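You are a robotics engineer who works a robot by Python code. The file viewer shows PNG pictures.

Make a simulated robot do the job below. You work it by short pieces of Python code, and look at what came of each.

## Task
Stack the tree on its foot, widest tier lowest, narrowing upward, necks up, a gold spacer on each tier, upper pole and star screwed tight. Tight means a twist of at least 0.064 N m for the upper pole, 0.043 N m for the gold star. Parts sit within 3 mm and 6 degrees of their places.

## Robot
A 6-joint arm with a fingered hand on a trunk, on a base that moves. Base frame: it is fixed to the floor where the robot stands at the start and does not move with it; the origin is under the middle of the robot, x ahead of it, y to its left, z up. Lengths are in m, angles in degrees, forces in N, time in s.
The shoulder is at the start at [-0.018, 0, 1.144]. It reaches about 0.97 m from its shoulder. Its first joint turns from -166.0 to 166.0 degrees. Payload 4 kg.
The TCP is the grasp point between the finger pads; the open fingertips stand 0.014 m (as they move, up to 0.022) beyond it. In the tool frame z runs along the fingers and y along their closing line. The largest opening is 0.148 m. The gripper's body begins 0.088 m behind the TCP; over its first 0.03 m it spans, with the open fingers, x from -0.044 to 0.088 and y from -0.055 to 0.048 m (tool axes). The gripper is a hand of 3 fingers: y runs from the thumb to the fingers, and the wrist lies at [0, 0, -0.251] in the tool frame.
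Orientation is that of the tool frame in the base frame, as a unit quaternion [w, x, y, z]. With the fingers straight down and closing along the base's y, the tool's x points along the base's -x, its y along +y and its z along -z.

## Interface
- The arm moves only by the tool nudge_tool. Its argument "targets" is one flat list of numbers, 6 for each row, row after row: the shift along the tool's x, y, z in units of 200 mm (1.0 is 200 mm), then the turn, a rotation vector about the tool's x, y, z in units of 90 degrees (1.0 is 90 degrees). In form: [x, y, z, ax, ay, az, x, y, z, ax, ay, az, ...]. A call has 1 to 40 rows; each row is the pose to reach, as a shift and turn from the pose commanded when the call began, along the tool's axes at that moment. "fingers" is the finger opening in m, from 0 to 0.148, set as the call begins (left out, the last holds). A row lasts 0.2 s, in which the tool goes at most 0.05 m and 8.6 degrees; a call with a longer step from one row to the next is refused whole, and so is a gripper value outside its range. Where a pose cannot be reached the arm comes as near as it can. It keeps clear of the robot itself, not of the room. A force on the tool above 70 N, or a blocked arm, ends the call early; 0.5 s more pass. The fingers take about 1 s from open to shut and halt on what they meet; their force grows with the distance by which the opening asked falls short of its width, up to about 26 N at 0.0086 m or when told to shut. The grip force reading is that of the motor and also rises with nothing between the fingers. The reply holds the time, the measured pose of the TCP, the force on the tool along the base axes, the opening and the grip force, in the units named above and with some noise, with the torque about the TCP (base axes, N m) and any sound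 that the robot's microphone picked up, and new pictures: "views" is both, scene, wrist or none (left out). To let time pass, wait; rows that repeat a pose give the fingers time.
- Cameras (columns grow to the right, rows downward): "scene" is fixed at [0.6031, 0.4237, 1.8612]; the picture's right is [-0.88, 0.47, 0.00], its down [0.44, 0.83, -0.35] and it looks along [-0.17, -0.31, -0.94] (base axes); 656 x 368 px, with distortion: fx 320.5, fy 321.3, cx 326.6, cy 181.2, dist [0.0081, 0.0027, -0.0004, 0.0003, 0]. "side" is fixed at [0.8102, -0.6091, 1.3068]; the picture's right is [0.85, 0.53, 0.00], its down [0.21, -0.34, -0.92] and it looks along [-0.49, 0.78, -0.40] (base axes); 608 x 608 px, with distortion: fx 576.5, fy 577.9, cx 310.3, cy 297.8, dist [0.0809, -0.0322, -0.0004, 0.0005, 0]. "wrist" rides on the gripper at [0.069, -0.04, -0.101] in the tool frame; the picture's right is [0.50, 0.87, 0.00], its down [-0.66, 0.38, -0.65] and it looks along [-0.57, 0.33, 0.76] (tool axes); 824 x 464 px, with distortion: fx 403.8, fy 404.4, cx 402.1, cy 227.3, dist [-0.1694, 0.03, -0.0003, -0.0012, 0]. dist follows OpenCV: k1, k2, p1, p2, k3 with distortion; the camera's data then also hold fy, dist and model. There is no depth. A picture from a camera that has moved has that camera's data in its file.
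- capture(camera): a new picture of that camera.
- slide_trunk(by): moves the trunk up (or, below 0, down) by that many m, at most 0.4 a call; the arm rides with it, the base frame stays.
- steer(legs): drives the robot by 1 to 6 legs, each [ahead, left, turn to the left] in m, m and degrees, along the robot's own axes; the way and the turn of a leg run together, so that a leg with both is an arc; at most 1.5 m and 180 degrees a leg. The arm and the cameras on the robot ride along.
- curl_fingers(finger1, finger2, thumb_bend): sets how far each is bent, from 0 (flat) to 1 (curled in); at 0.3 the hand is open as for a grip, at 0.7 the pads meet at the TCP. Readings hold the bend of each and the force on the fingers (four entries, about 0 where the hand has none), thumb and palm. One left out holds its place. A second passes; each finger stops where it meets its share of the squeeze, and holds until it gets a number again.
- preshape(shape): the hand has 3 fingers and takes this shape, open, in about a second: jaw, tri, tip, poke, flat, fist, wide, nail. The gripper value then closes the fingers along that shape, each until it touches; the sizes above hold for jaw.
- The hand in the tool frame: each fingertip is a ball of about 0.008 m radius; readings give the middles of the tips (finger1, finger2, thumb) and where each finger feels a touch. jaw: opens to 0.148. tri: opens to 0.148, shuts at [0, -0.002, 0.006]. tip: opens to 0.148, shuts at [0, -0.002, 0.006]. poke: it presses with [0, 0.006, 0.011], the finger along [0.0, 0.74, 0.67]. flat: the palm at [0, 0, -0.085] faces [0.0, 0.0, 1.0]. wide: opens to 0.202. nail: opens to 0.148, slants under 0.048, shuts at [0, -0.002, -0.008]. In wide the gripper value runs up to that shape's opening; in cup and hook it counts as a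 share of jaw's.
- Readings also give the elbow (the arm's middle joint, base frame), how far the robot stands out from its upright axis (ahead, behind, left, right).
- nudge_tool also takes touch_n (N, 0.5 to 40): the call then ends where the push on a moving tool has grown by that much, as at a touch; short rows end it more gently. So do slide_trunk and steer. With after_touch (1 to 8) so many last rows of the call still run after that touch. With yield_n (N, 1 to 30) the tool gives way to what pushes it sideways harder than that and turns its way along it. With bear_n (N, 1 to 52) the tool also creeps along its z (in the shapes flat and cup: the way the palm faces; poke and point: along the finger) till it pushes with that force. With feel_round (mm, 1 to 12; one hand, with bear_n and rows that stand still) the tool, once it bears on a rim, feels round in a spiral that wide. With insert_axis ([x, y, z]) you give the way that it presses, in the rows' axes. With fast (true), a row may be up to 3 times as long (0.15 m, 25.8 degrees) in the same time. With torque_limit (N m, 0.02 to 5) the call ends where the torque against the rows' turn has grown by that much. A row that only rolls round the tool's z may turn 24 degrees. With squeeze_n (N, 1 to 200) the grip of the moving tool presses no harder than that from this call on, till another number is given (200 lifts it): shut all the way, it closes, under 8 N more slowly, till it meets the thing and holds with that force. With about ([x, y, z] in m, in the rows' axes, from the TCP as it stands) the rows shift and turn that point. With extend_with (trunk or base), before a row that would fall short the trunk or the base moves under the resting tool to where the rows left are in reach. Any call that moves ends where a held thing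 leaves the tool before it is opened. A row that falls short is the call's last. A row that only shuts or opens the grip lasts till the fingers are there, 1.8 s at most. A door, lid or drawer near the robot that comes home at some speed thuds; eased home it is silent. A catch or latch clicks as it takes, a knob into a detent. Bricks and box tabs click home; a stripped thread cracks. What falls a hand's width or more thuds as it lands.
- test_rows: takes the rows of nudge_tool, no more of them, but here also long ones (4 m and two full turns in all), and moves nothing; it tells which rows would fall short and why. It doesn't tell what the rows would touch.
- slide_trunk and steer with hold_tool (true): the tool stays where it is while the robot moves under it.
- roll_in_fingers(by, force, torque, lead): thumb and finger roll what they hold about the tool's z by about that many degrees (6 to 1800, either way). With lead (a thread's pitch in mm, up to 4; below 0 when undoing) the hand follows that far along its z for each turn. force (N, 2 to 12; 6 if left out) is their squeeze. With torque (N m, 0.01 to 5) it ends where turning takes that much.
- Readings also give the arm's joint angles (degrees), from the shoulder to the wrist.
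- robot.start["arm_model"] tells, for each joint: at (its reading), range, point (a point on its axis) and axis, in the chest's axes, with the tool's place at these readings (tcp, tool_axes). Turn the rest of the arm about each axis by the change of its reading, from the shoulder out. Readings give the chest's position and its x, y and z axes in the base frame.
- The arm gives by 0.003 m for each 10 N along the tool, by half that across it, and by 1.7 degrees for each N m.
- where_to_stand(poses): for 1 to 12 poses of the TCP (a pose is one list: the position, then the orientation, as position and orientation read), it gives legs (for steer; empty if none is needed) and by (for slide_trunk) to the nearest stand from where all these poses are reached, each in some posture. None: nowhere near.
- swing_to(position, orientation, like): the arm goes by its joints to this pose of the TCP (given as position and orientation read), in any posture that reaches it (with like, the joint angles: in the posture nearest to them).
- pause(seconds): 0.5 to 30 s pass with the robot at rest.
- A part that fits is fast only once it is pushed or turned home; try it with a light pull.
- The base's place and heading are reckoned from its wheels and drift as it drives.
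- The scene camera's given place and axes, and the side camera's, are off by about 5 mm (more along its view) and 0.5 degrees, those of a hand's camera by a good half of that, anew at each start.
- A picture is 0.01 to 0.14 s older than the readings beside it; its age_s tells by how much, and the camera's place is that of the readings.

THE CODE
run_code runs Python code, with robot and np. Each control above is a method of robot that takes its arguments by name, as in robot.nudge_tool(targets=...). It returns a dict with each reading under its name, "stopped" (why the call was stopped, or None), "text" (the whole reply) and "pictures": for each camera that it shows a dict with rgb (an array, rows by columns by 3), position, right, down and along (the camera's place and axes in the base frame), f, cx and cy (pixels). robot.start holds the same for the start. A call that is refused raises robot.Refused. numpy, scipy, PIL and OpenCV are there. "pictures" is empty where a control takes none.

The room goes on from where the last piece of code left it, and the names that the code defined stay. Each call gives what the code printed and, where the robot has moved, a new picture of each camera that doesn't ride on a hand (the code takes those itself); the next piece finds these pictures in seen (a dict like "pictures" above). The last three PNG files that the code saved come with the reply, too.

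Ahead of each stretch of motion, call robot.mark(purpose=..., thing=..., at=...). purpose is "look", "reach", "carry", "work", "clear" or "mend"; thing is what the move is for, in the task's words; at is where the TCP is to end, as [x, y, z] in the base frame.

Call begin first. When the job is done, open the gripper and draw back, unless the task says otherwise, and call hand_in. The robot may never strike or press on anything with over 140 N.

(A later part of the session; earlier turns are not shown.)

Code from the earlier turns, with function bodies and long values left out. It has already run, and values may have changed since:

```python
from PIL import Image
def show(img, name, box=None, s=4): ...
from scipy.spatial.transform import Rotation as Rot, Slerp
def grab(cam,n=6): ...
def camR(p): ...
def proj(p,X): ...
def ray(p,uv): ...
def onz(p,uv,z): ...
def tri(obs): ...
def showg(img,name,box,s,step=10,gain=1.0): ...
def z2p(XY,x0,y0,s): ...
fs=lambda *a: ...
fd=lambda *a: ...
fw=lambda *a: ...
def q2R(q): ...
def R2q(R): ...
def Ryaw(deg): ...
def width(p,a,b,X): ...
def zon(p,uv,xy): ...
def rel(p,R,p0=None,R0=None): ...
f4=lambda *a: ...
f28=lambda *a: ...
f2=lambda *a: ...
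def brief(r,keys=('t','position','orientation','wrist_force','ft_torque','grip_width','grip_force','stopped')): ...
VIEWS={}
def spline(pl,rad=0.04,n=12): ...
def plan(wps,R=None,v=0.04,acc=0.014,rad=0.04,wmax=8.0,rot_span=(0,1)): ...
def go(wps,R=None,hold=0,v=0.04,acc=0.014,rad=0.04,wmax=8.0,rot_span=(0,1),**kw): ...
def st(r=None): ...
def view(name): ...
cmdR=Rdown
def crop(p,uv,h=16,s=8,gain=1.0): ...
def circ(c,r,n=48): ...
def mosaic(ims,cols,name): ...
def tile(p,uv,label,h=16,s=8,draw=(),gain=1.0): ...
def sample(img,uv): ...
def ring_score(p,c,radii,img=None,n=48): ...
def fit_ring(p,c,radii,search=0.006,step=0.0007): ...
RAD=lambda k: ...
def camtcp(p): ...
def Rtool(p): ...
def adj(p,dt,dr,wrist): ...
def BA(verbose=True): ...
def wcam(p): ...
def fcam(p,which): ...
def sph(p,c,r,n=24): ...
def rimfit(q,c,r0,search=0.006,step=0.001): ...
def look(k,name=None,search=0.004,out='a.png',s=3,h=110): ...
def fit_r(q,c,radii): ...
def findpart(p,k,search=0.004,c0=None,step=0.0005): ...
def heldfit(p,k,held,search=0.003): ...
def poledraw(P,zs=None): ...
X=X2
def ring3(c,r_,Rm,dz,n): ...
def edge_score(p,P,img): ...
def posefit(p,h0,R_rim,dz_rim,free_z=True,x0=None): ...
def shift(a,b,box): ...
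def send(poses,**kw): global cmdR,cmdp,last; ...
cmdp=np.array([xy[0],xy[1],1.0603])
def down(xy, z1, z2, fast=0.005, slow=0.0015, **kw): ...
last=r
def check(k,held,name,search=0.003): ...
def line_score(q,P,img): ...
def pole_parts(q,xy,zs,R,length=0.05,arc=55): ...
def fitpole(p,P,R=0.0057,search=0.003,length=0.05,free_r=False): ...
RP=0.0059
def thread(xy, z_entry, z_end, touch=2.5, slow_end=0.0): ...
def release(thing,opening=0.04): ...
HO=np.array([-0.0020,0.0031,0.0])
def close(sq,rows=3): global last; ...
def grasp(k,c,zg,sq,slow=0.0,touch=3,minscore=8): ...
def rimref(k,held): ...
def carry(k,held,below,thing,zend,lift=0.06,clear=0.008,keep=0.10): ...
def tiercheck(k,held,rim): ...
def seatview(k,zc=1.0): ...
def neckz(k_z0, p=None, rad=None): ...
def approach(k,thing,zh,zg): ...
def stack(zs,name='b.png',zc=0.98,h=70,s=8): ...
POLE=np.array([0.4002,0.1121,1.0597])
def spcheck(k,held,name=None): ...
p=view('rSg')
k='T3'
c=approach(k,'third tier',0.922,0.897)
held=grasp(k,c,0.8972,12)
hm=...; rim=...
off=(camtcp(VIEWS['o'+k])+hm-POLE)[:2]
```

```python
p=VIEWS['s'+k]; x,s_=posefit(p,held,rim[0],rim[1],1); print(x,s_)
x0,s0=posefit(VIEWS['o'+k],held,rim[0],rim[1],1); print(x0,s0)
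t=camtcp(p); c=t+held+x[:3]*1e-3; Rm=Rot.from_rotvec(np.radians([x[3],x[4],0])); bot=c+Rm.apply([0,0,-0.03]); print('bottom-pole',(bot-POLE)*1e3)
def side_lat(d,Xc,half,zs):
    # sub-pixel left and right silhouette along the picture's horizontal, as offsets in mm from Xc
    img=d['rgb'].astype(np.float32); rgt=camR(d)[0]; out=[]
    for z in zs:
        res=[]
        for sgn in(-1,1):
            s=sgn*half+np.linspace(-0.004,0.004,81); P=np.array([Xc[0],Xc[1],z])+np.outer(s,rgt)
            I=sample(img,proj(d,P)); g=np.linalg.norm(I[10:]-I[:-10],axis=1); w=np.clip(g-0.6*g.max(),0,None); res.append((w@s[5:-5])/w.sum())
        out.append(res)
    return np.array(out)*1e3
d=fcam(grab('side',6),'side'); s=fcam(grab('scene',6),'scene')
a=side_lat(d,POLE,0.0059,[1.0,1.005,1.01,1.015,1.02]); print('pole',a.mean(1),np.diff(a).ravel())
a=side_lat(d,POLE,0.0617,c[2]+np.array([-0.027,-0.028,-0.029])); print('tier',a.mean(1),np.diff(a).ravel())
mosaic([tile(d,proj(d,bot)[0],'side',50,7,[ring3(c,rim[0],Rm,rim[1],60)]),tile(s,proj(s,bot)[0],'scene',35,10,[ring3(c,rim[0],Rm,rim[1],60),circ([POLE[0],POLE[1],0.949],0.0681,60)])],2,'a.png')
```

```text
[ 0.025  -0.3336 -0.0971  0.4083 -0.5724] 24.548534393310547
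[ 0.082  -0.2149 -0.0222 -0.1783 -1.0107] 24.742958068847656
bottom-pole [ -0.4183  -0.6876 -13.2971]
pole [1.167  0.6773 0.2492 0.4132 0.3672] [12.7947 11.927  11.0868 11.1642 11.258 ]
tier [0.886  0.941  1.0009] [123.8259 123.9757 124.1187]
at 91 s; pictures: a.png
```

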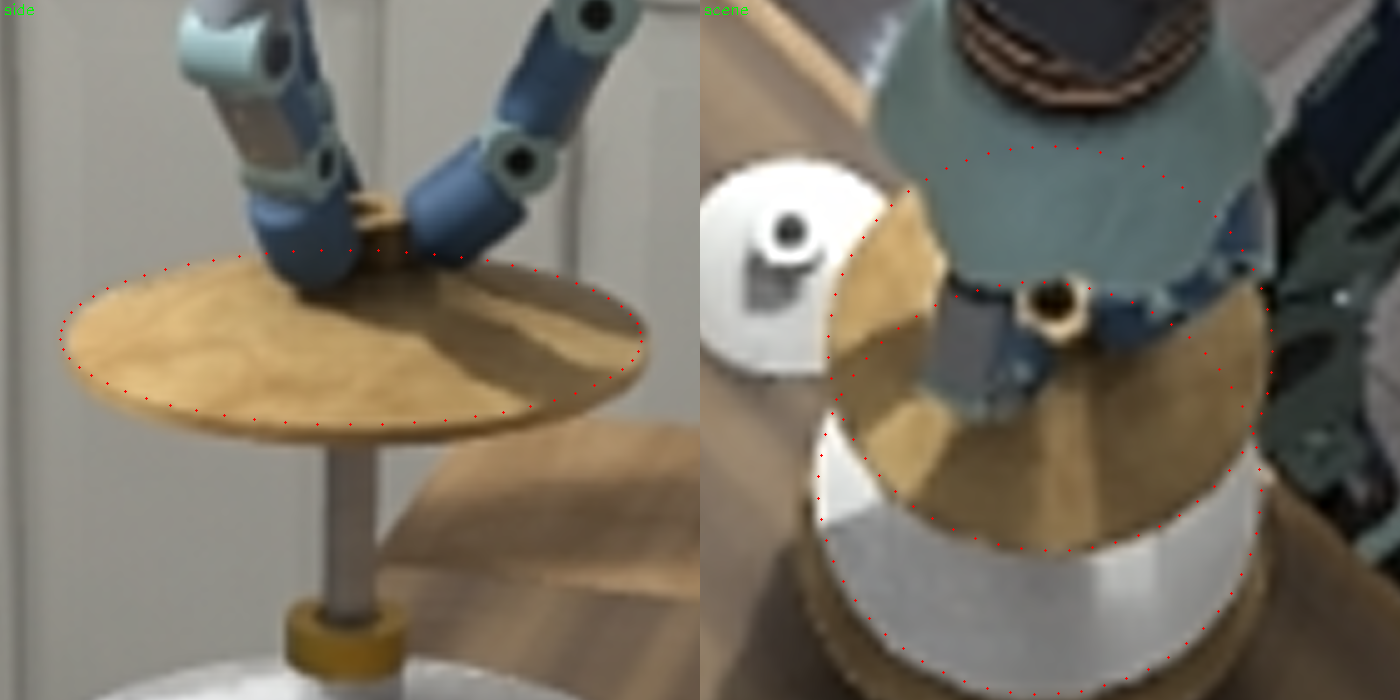

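```python
def cont(dxy,z_end,touch=4,slow_end=0.006,up=0.0005):
    xy=cmdp[:2]+np.array(dxy); z=cmdp[2]
    zs=[z+up,z-0.002,z-0.005]; n=max(1,int(np.ceil((zs[-1]-z_end-slow_end)/0.005)))
    zs+=list(np.linspace(zs[-1],z_end+slow_end,n+1)[1:])
    if slow_end: zs+=list(np.linspace(z_end+slow_end,z_end,int(np.ceil(slow_end/0.0015))+1)[1:])
    r=send([(np.r_[xy,z_],cmdR) for z_ in zs],touch_n=touch); st(); return r
r=cont([-0.0004,0.0006],1.015)
seatview(k)
```

```text
t 95.0 cmd [0.4011 0.1103 1.0198] pos [0.4009, 0.1109, 1.0183] q [0.0, 0.0, 1.0, 0.0] F [-0.4, 0.5, 1.7] T [0.03, 0.05, -0.01] w 0.0196 gf 11.6 | stop: stopped in row 18: the force on the tool changed by as much as was asked; the commanded pose now lies on the row's line, as far along as the tool got
   tips [[0.0141, 0.0071, 0.0066], [-0.014, 0.0067, 0.0053], [0.0, -0.0186, 0.005]] ff [11.9, 9.5, 0.1, 0.1, 13.6, 0.0] J [-22.7, 5.8, 0.0, 126.9, -3.6, 41.5, -64.7]
   > touch: [[0.0102, 0.0042, 0.0073], [-0.0113, 0.0038, 0.0054], [0.0001, -0.0128, 0.0047]]
   > joints allow a turn about the tool's z of: [230.0, -100.0]
   > stopped in row 18: the force on the tool changed by as much as was asked; the commanded pose now lies on the row's line, as far along as the tool got
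tcp [0.4022 0.1118 1.0198]
at 95 s; pictures: scene, side, a.png
```

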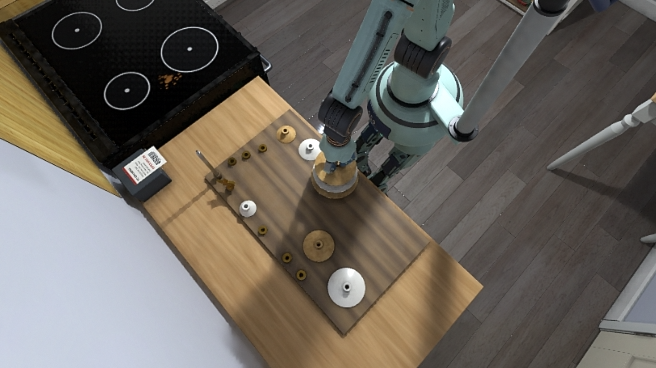

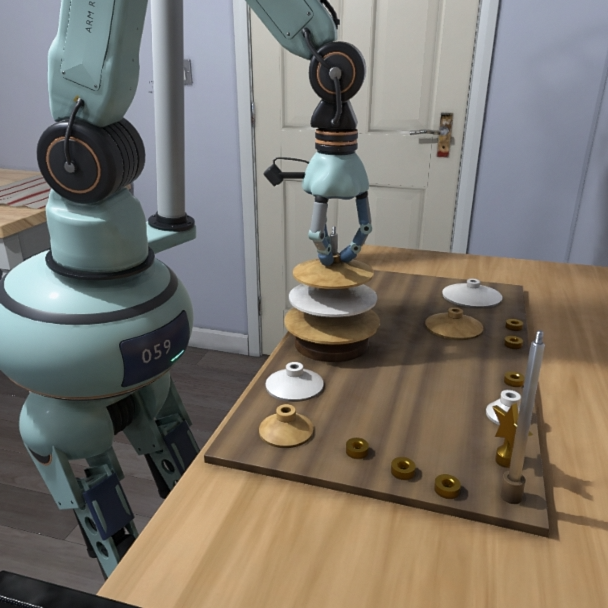

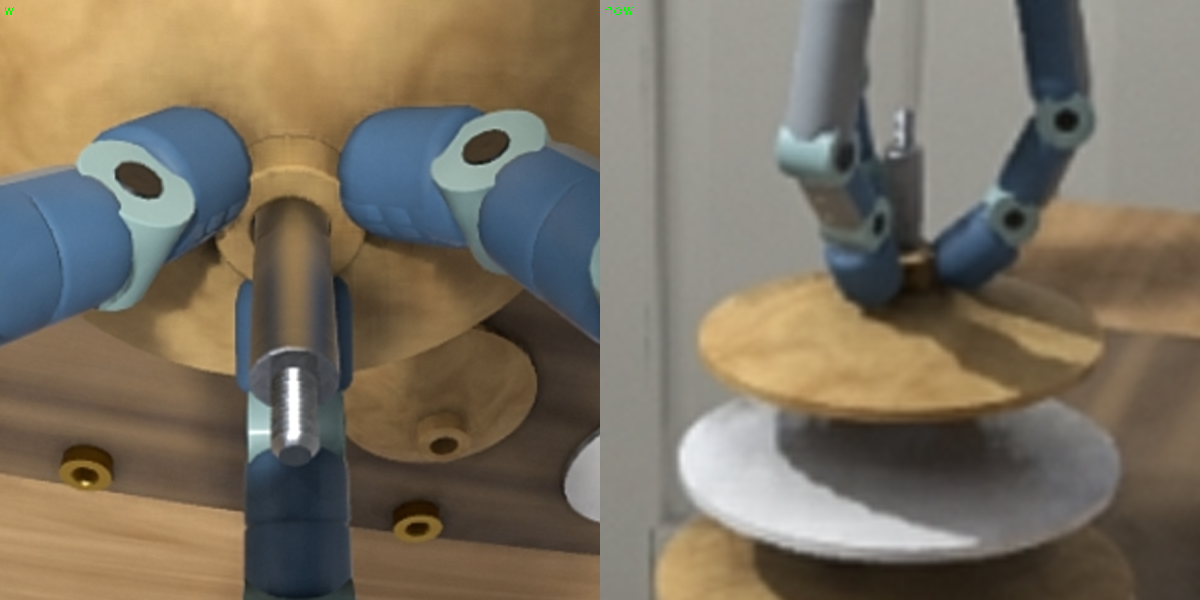

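```python
release('third tier')
p=view('rT3'); print('pole',fitpole(p,POLE,RP,length=0.025))
k='Sf'; c=approach(k,'gold spacer',0.905,0.878)
```

```text
released: w 0.04 F [0.0, 0.2, 0.8] []
pole (array([0.4012, 0.1138]), np.float64(18.237152099609375), 0.0059)
t 99.8 cmd [0.6338 0.327  0.905 ] pos [0.6322, 0.327, 0.9041] q [0.0, 0.0, 1.0, 0.0] F [-0.5, 1.2, -0.4] T [-0.02, -0.01, 0.0] w 0.0397 gf 0.1 | stop: None
   tips [[0.0238, 0.0141, 0.006], [-0.0242, 0.0137, 0.0055], [-0.0008, -0.0273, 0.0059]] ff [0.0, 0.0, 0.0, 0.0, 0.0, 0.0] J [-31.8, 57.6, 0.0, 54.3, -3.8, 62.7, -56.7]
   > mean force: [0.21, 0.03, 0.02]
   > joints allow a turn about the tool's z of: [230.0, -110.0]
Sf at [0.6318 0.3323 0.8737] shift mm [-1.1923  2.1579  0.    ] score 13.5 tcp [0.6337 0.3284 0.9048]
at 100 s; pictures: scene, side, a.png
```

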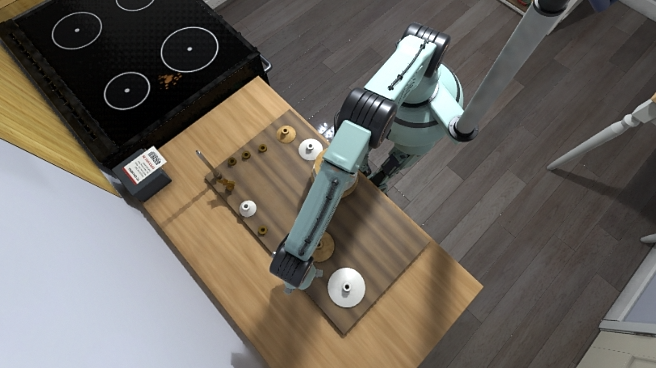

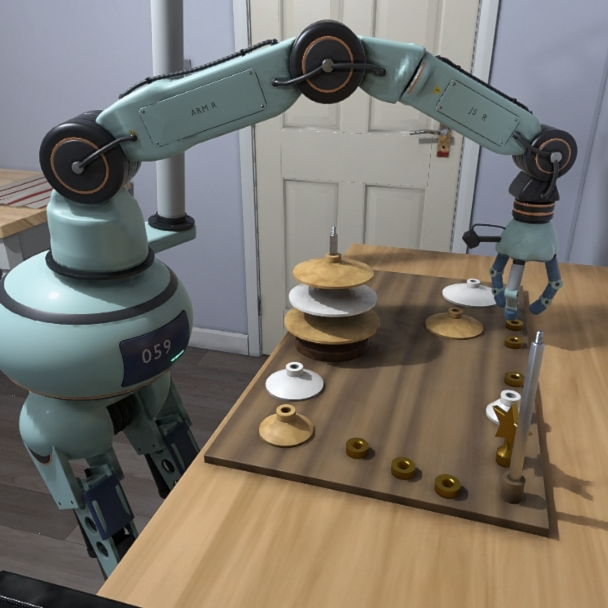

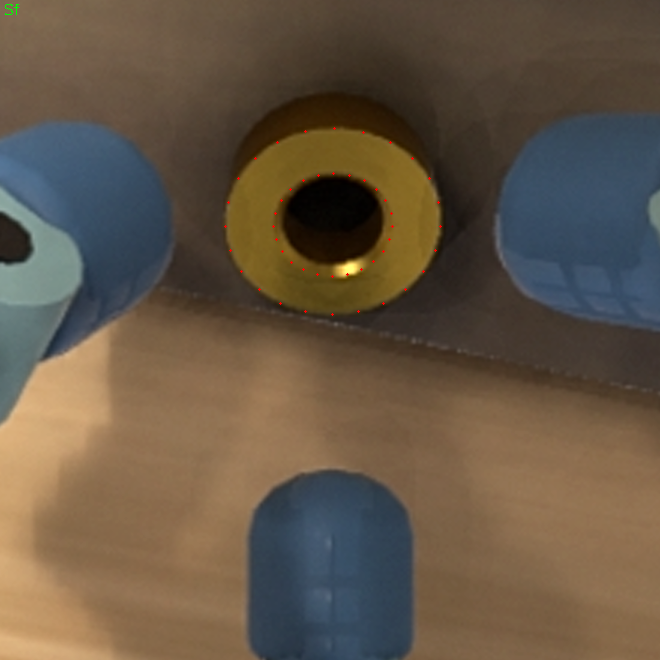

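```python
POLE=np.array([0.4003,0.1125,1.0597])
def sp_pick(k,c,zend):
    held=grasp(k,c,0.8755,8,slow=0.006,touch=2)
    if held is not None and last['grip_force']>4 and last['grip_width']>0.018:
        p=VIEWS['c'+k]; t=camtcp(p); h=held.copy()
        # same ray, at the usual height of a spacer in the fingers
        cam=wcam(p)['position']-t; h=cam+(h-cam)*(-0.0045-cam[2])/(h[2]-cam[2])
        carry(k,h,0.0145,'gold spacer',zend); return spcheck(k,h)
    return None,None
held,off=sp_pick(k,c,1.03)
```

```text
t 102.1 cmd [0.634  0.3278 0.8786] pos [0.635, 0.3295, 0.8776] q [0.0, 0.0, 1.0, 0.0] F [0.6, 0.8, 0.4] T [0.02, 0.0, 0.0] w 0.0402 gf 0.0 | stop: stopped in row 9: the force on the tool changed by as much as was asked; the commanded pose now lies on the row's line, as far along as the tool got
   tips [[0.0238, 0.0141, 0.006], [-0.0242, 0.0137, 0.0055], [-0.0008, -0.0273, 0.0059]] ff [0.3, 0.1, 0.1, 0.0, 0.1, 0.0] J [-31.6, 60.3, 0.0, 53.5, -3.8, 60.8, -56.7]
   > joints allow a turn about the tool's z of: [230.0, -110.0]
   > stopped in row 9: the force on the tool changed by as much as was asked; the commanded pose now lies on the row's line, as far along as the tool got
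before closing: off centre mm [-0.7452  0.0023] score 14.2 z 0.878598427582693
t 103.7 cmd [0.634  0.3278 0.8786] pos [0.6351, 0.3296, 0.8774] q [0.0, 0.0, 1.0, 0.0] F [0.2, 1.0, 0.4] T [0.03, 0.02, 0.01] w 0.0231 gf 8.3 | stop: None
   tips [[0.0154, 0.0092, 0.0051], [-0.016, 0.0093, 0.0051], [-0.0004, -0.0183, 0.0052]] ff [7.5, 6.4, 0.0, 0.0, 6.9, 0.0] J [-31.7, 60.3, 0.0, 53.5, -3.8, 60.8, -56.6]
   > mean force: [0.1, 0.07, 0.19]
   > touch: [[0.0111, 0.0065, 0.0055], [-0.0112, 0.0076, 0.0044], [0.0005, -0.0126, 0.0049]]
   > joints allow a turn about the tool's z of: [230.0, -110.0]
Sf at [0.6333 0.3334 0.8737] shift mm [1.3044 1.1533 0.    ] score 10.5 tcp [0.6348 0.3292 0.8784]
held [-0.0016  0.0042 -0.0047]
t 107.2 cmd [0.402  0.1084 1.0822] pos [0.4021, 0.1087, 1.079] q [0.0, 0.0, 1.0, 0.0] F [0.2, 0.1, -0.1] T [0.01, -0.02, 0.03] w 0.0226 gf 7.8 | stop: None
   tips [[0.0154, 0.0092, 0.0051], [-0.016, 0.0093, 0.0051], [-0.0004, -0.0183, 0.0052]] ff [7.7, 5.9, 0.1, 0.1, 6.5, 0.0] J [-22.8, -0.2, 0.0, 122.4, -3.1, 52.0, -65.4]
   > mean force: [0.07, -0.16, -0.36]
   > touch: [[0.011, 0.0057, 0.0048], [-0.0111, 0.0079, 0.005], [0.0007, -0.0124, 0.0047]]
   > joints allow a turn about the tool's z of: [230.0, -100.0]
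tcp-cmd mm [ 1.3631  0.9905 -1.0616] held [-0.0016  0.0043 -0.0045] score 11.0 pole [0.4007 0.113 ] 18.7 bore-pole mm [1.1343 0.6454]
at 107 s; pictures: scene, side, a.png, b.png
```

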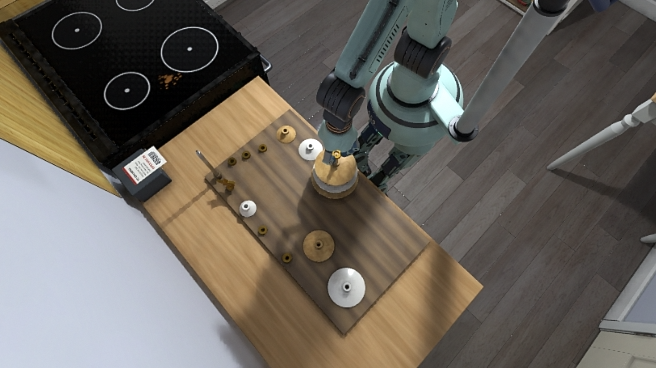

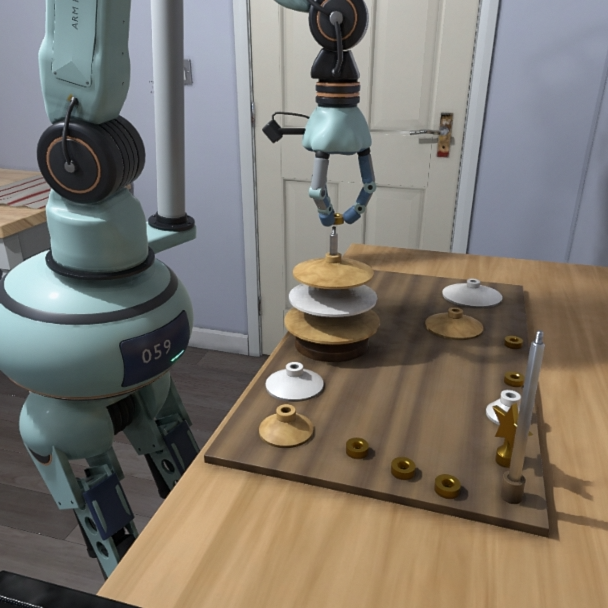

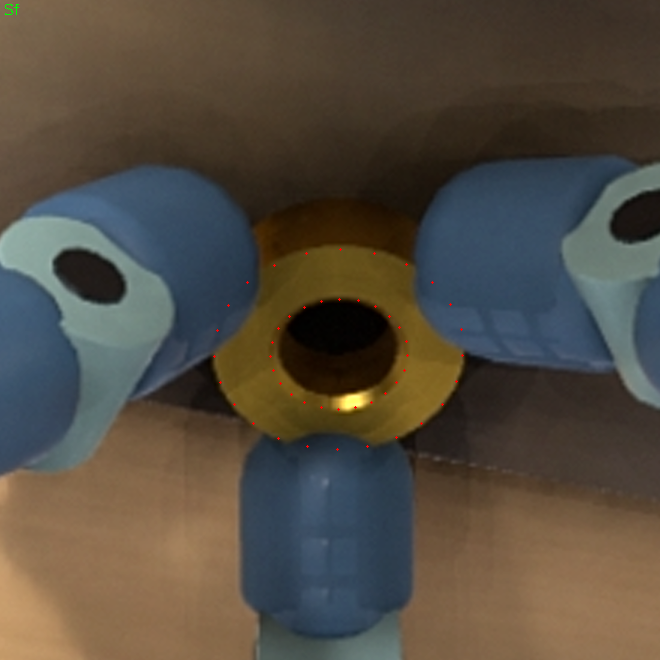

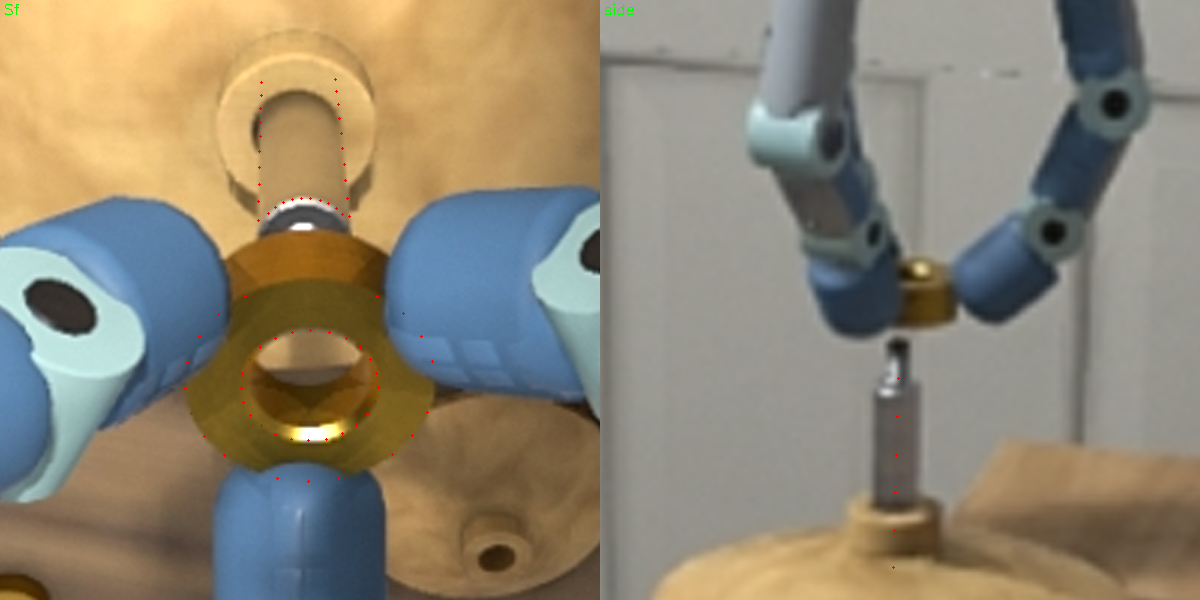

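```python
r=thread(cmdp[:2]-0.8*off,1.048+0.0145,1.0275,touch=3.5,slow_end=0.006)
seatview(k,1.03)
```

```text
t 110.7 cmd [0.4011 0.1079 1.0303] pos [0.4012, 0.1079, 1.0296] q [0.0, 0.0, 1.0, 0.0] F [0.1, -0.4, 2.0] T [-0.02, -0.02, 0.03] w 0.023 gf 7.9 | stop: stopped in row 15: the force on the tool changed by as much as was asked; the commanded pose now lies on the row's line, as far along as the tool got
   tips [[0.0154, 0.0092, 0.0051], [-0.016, 0.0093, 0.0051], [-0.0004, -0.0183, 0.0052]] ff [8.1, 6.1, 0.0, 0.1, 6.9, 0.0] J [-22.4, 4.5, 0.0, 126.4, -3.5, 43.3, -65.2]
   > touch: [[0.0111, 0.0055, 0.0051], [-0.0111, 0.0076, 0.0045], [0.0012, -0.0119, 0.0053]]
   > joints allow a turn about the tool's z of: [230.0, -100.0]
   > stopped in row 15: the force on the tool changed by as much as was asked; the commanded pose now lies on the row's line, as far along as the tool got
tcp [0.4023 0.1082 1.0303]
at 111 s; pictures: scene, side, a.png
```

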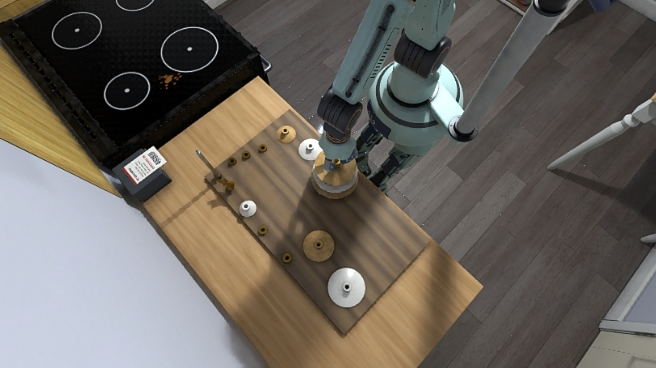

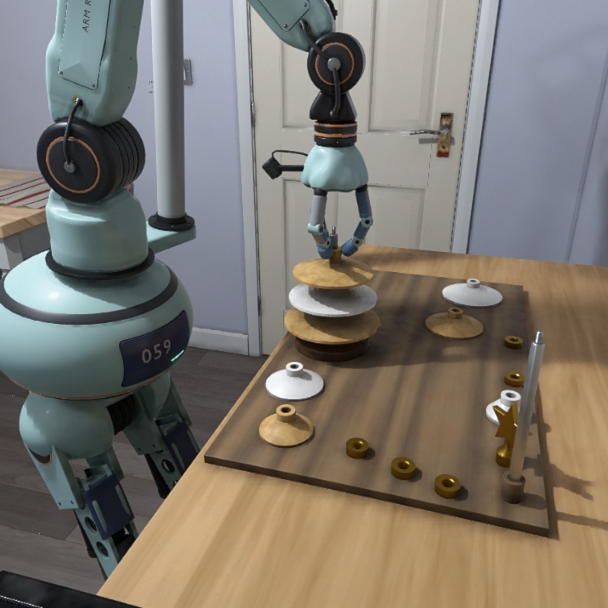

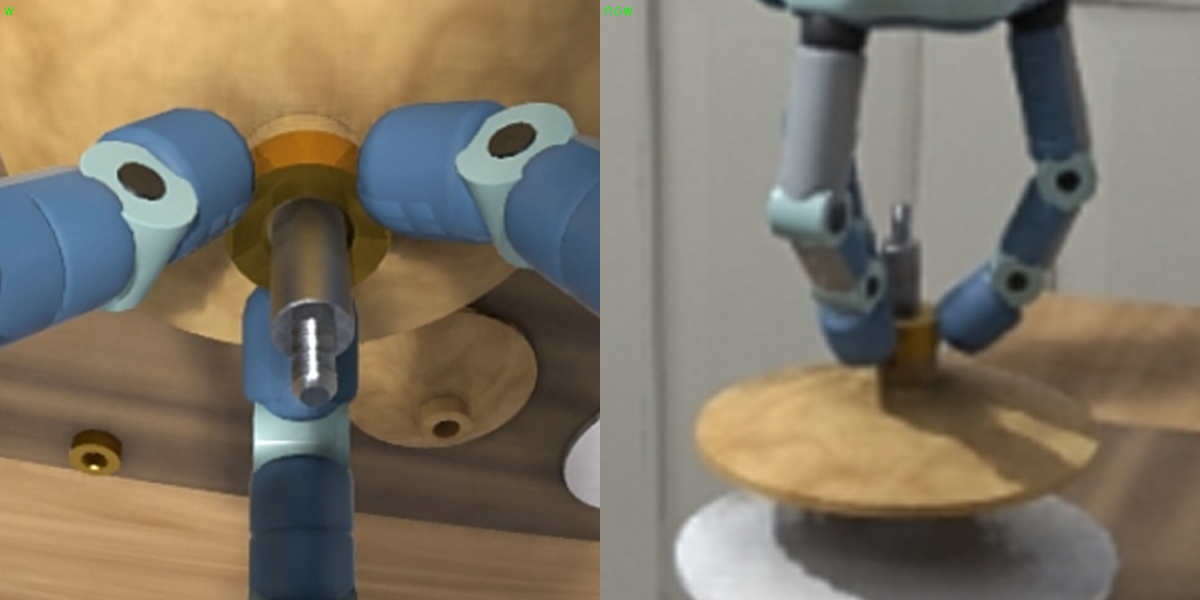

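```python
release('gold spacer')
p=view('rSf'); print('pole',fitpole(p,POLE,RP,length=0.02))
def approach(k,thing,zh,zg,ztop=None,far=0.17):
    hov=np.array([X[k][0],X[k][1],zh])-HO-[0.0008,-0.0006,0]
    robot.mark(purpose='reach',thing=thing,at=[float(hov[0]),float(hov[1]),zg])
    a=cmdp.copy(); dv=hov[:2]-a[:2]; D=np.linalg.norm(dv); u=dv/D; ztop=ztop or POLE[2]+0.05
    far=min(D-0.001,far)
    wps=[[a[0],a[1],ztop],[*(a[:2]+u*far),ztop-0.02],[hov[0],hov[1],zh+0.05],hov]
    r=go(wps,rad=[0.025,0.06,0.04],hold=2,acc=0.009); st()
    return look(k,'h'+k)
k='T4'; c=approach(k,'fourth tier',0.922,0.897)
stack([0.975,1.016,1.026],zc=1.0,h=55)
```

```text
released: w 0.0423 F [0.0, 0.9, 0.2] []
pole (array([0.4011, 0.1131]), np.float64(15.830215454101562), 0.0059)
t 115.4 cmd [0.5322 0.4214 0.922 ] pos [0.533, 0.4235, 0.9212] q [0.0, 0.0, 1.0, 0.0] F [-1.3, 0.8, 0.6] T [-0.02, 0.04, 0.01] w 0.0426 gf 0.1 | stop: None
   tips [[0.0244, 0.0144, 0.005], [-0.0247, 0.0135, 0.007], [0.0001, -0.0285, 0.0055]] ff [0.1, 0.0, 0.0, 0.0, 0.0, 0.0] J [-43.7, 53.1, 0.0, 62.7, -5.1, 59.8, -43.9]
   > mean force: [-0.33, 0.06, -0.2]
   > joints allow a turn about the tool's z of: [210.0, -120.0]
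T4 at [0.5292 0.4247 0.8947] shift mm [-1.8006  0.864   0.    ] score 9.7 tcp [0.533  0.4233 0.9208]
at 115 s; pictures: scene, side, a.png, b.png
```

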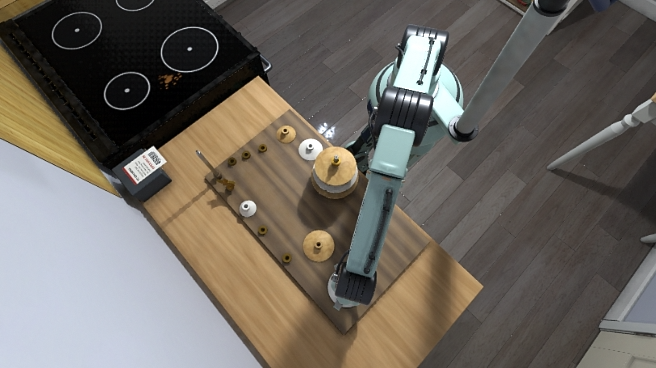

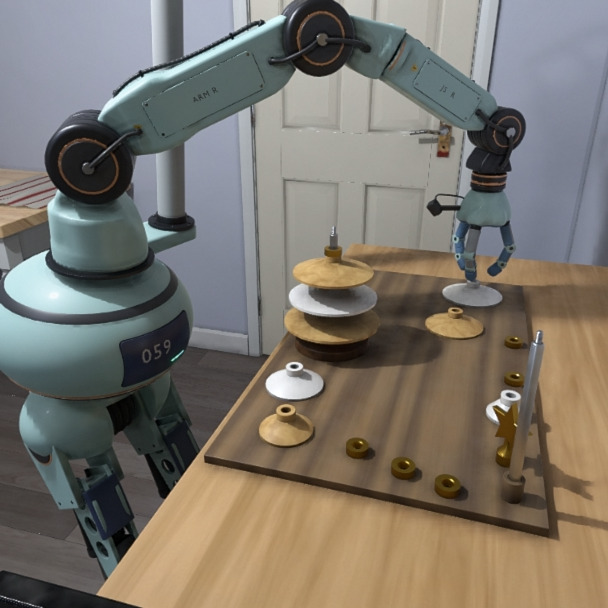

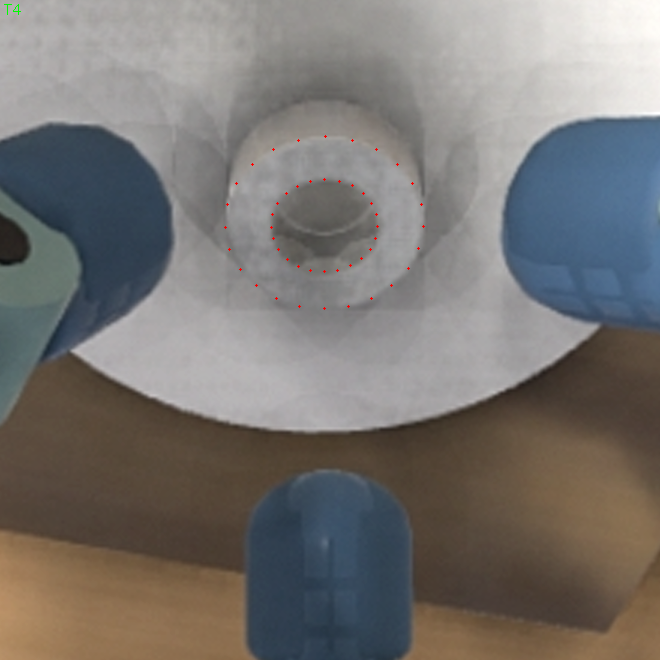

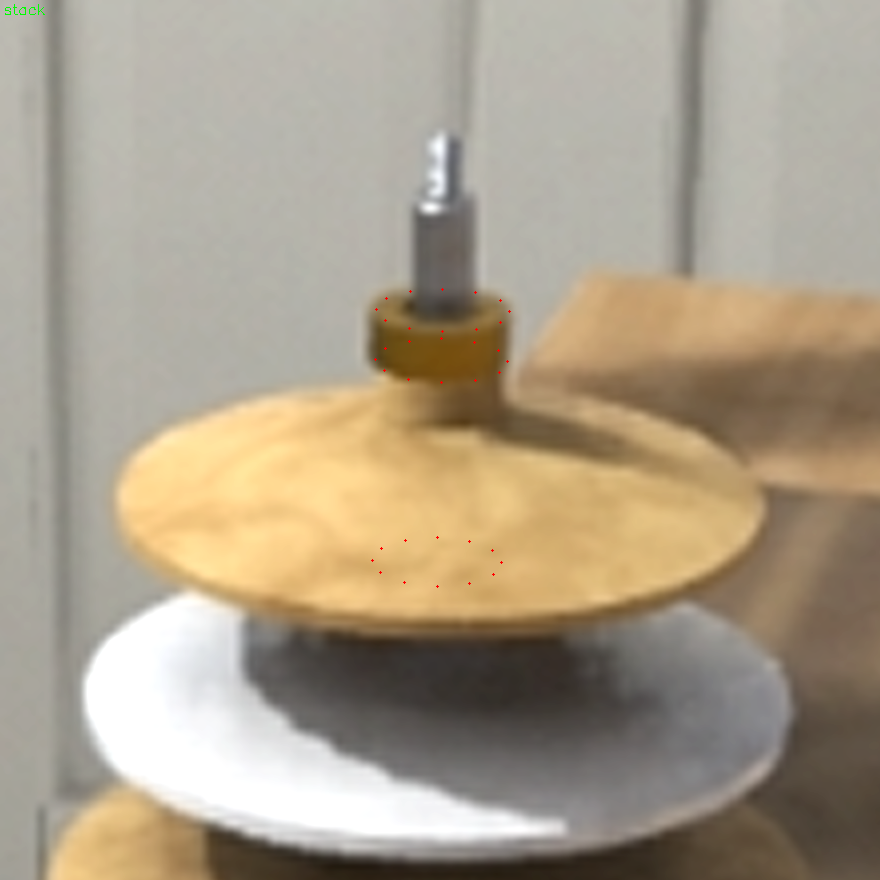

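```python
POLE=np.array([0.4003,0.1127,1.0597])
def tier_pick(k,c,thing,zend,zg=0.8972,sq=12,**kw):
    global held,rim,hm
    hm=None
    held=grasp(k,c,zg,sq)
    if held is not None and last['grip_force']>0.5*sq and last['grip_width']>0.015:
        rim=rimref(k,held); carry(k,held,0.0335,thing,zend,**kw); hm=tiercheck(k,held,rim)
tier_pick(k,c,'fourth tier',1.06)
```

```text
t 116.9 cmd [0.5304 0.4197 0.8972] pos [0.5303, 0.4197, 0.8961] q [0.0, 0.0, 1.0, 0.0] F [-0.9, 0.1, -0.9] T [-0.03, 0.01, 0.01] w 0.0426 gf 0.1 | stop: None
   tips [[0.0244, 0.0144, 0.005], [-0.0247, 0.0135, 0.007], [0.0001, -0.0285, 0.0055]] ff [0.1, 0.0, 0.1, 0.0, 0.0, 0.0] J [-43.6, 54.4, 0.0, 64.3, -5.2, 56.9, -43.7]
   > joints allow a turn about the tool's z of: [210.0, -120.0]
before closing: off centre mm [1.5653 1.2314] score 11.3 z 0.8975762027908909
t 118.8 cmd [0.5304 0.4197 0.8972] pos [0.5303, 0.4194, 0.8958] q [0.0, 0.0, 1.0, 0.0] F [1.3, -0.7, 0.4] T [-0.01, -0.01, 0.01] w 0.0204 gf 8.3 | stop: None
   tips [[0.0133, 0.0078, 0.0045], [-0.0171, 0.0104, 0.0056], [-0.0002, -0.0162, 0.0063]] ff [6.5, 5.8, 0.0, 0.0, 6.3, 0.0] J [-43.6, 54.4, 0.0, 64.3, -5.2, 56.8, -43.7]
   > mean force: [0.03, -0.19, 0.28]
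   > touch: [[0.0099, 0.0056, 0.0058], [-0.0111, 0.0084, 0.0057], [0.0015, -0.0098, 0.0059]]
   > joints allow a turn about the tool's z of: [210.0, -120.0]
T4 at [0.5308 0.425  0.8947] shift mm [-0.1032  0.3313  0.    ] score 9.2 tcp [0.5313 0.4202 0.8973]
held [-0.0005  0.0049 -0.0025]
rim (np.float32(7.8897033), np.float64(0.0551), np.float64(-0.027))
t 122.7 cmd [0.4008 0.1078 1.1012] pos [0.4009, 0.1081, 1.0992] q [0.0, 0.0, 1.0, 0.0] F [-0.2, 1.1, -1.3] T [-0.02, 0.02, 0.02] w 0.0196 gf 11.8 | stop: None
   tips [[0.014, 0.0092, 0.0049], [-0.0159, 0.0098, 0.0052], [-0.0001, -0.0141, 0.0043]] ff [10.6, 10.5, 0.0, 0.0, 9.4, 0.0] J [-22.9, -2.0, 0.0, 120.8, -3.0, 55.4, -65.5]
   > mean force: [-0.03, 0.18, -1.46]
   > touch: [[0.0092, 0.0064, 0.0065], [-0.0109, 0.0099, 0.0061], [0.0005, -0.0099, 0.0053]]
   > joints allow a turn about the tool's z of: [230.0, -100.0]
tcp-cmd mm [0.8424 1.0562 0.3303] neck shift [-0.1157  0.88  ] tilt [-0.8217 -0.7779] score 31.9 bore-pole mm [0.9982 1.6494]
at 123 s; pictures: scene, side, a.png
```

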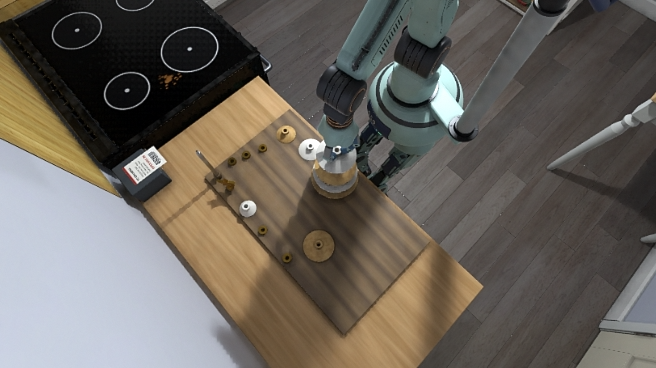

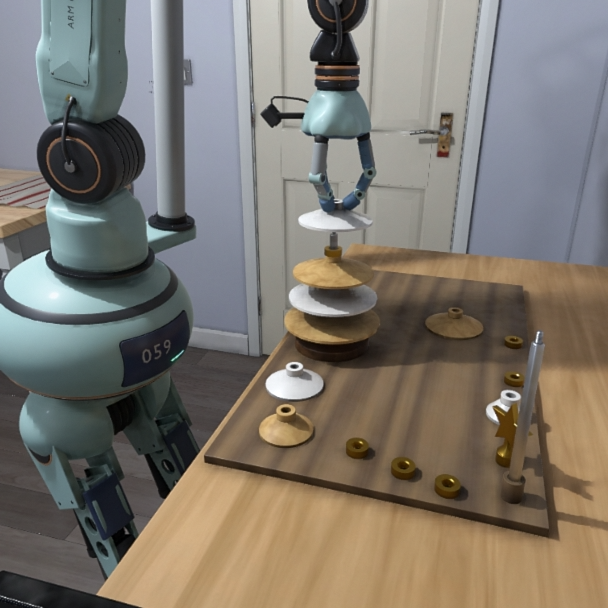

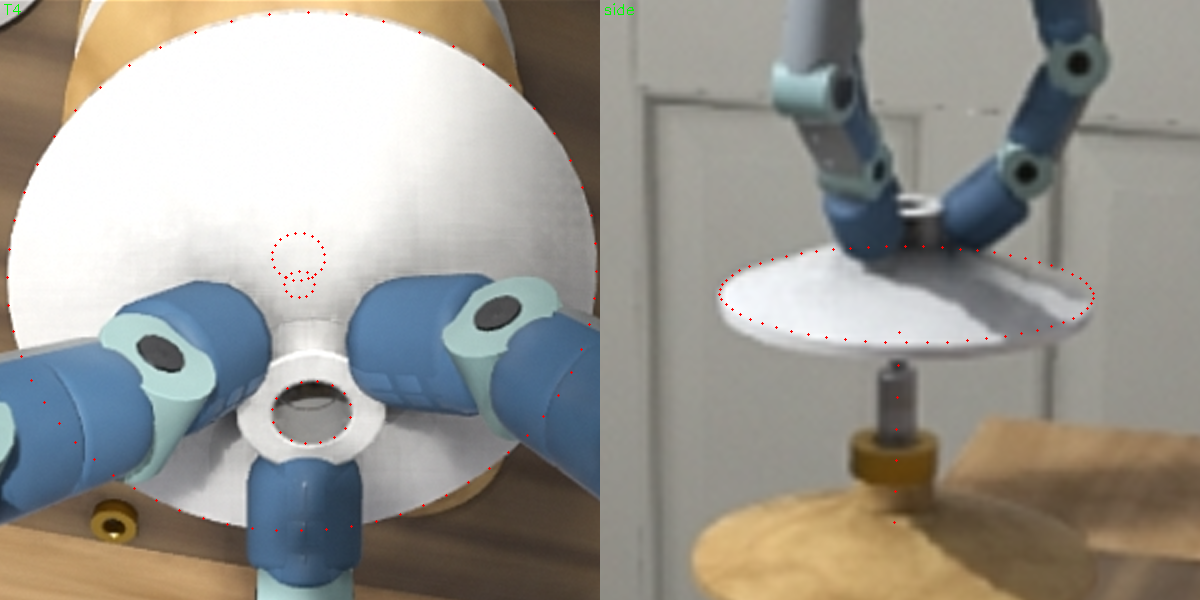

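```python
off=(camtcp(VIEWS['o'+k])+hm-POLE)[:2]
r=thread(cmdp[:2]-0.9*off,1.048+0.0335,1.056,touch=4,slow_end=0.007)
seatview(k,1.04)
```

```text
t 126.0 cmd [0.3999 0.1063 1.0597] pos [0.3999, 0.1069, 1.0594] q [0.0, 0.0, 1.0, 0.0] F [1.0, -0.8, 0.8] T [0.02, 0.03, -0.01] w 0.0195 gf 11.6 | stop: stopped in row 14: the force on the tool changed by as much as was asked; the commanded pose now lies on the row's line, as far along as the tool got
   tips [[0.014, 0.0092, 0.0049], [-0.0166, 0.0119, 0.0049], [0.0004, -0.0137, 0.0048]] ff [11.5, 11.1, 0.0, 0.0, 9.5, 0.0] J [-22.5, 1.2, 0.0, 124.6, -3.2, 48.3, -65.5]
   > touch: [[0.0088, 0.0072, 0.0065], [-0.012, 0.0087, 0.0065], [-0.0004, -0.0091, 0.0049]]
   > joints allow a turn about the tool's z of: [230.0, -100.0]
   > stopped in row 14: the force on the tool changed by as much as was asked; the commanded pose now lies on the row's line, as far along as the tool got
tcp [0.3995 0.1058 1.0597]
at 126 s; pictures: scene, side, a.png
```

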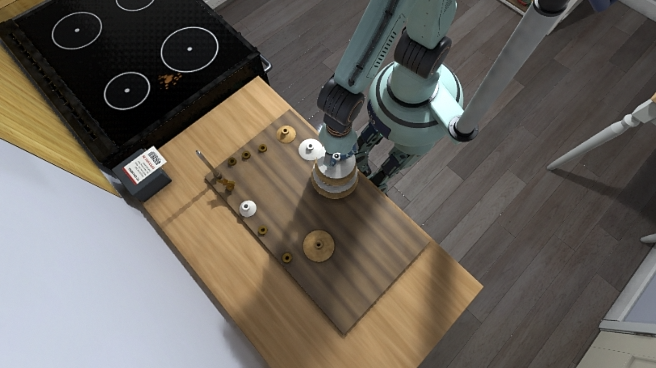

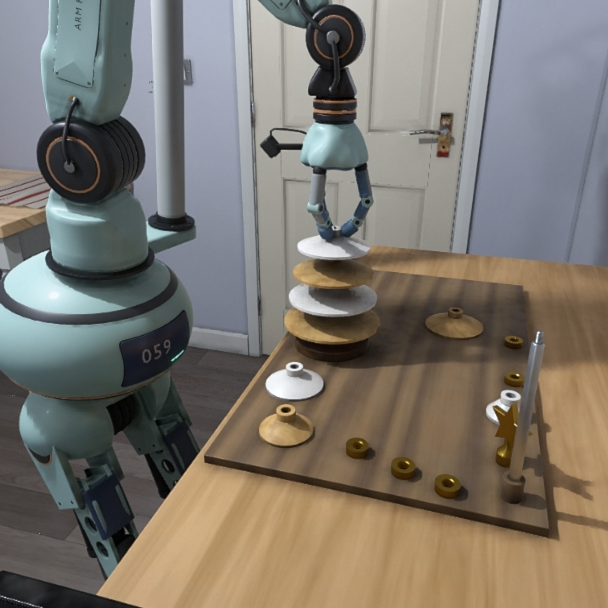

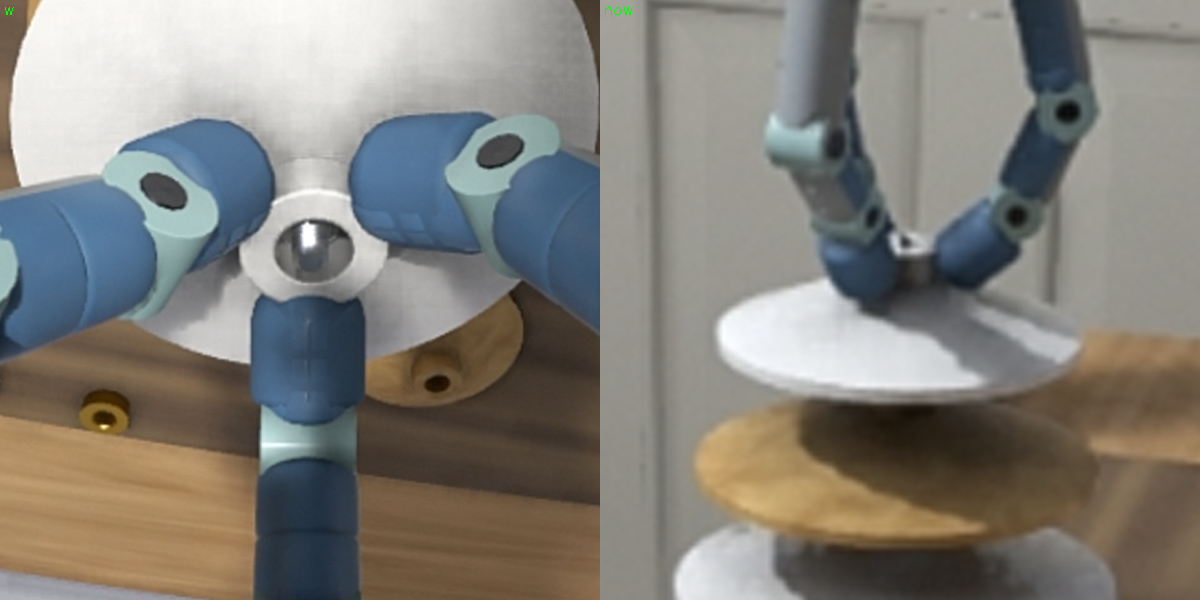

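```python
release('fourth tier')
p=view('rT4'); q=wcam(p); print(camtcp(p))
cn,s_=fit_ring(q,[POLE[0],POLE[1],1.057],[(0.0064,1)],0.003,0.0004); print('neck',cn,s_)
Image.fromarray(tile(q,proj(q,cn)[0],'T4',40,8,[circ(cn,0.0064,16),circ(POLE,0.002,8)],1.0)).save('c.png')
k='Se'; c=approach(k,'gold spacer',0.905,0.878,ztop=1.115)
```

```text
released: w 0.0419 F [0.1, -0.1, -0.2] []
[0.3995 0.1058 1.0595]
neck [0.3994 0.1116 1.057 ] 12.094552040100098
t 130.4 cmd [0.6495 0.2628 0.905 ] pos [0.6492, 0.2634, 0.9043] q [0.0, 0.0, 1.0, 0.0] F [-0.3, -0.1, -0.7] T [-0.02, 0.0, -0.02] w 0.042 gf 0.0 | stop: None
   tips [[0.0236, 0.0135, 0.0059], [-0.0243, 0.0143, 0.0059], [-0.0007, -0.0283, 0.005]] ff [0.1, 0.0, 0.0, 0.1, 0.0, 0.1] J [-26.3, 54.2, 0.0, 61.0, -3.3, 59.1, -62.2]
   > mean force: [-0.01, 0.03, 0.08]
   > joints allow a turn about the tool's z of: [230.0, -110.0]
Se at [0.6464 0.2658 0.8736] shift mm [-1.8334  0.5274  0.    ] score 13.2 tcp [0.6484 0.2628 0.9044]
at 130 s; pictures: scene, side, c.png, a.png
```

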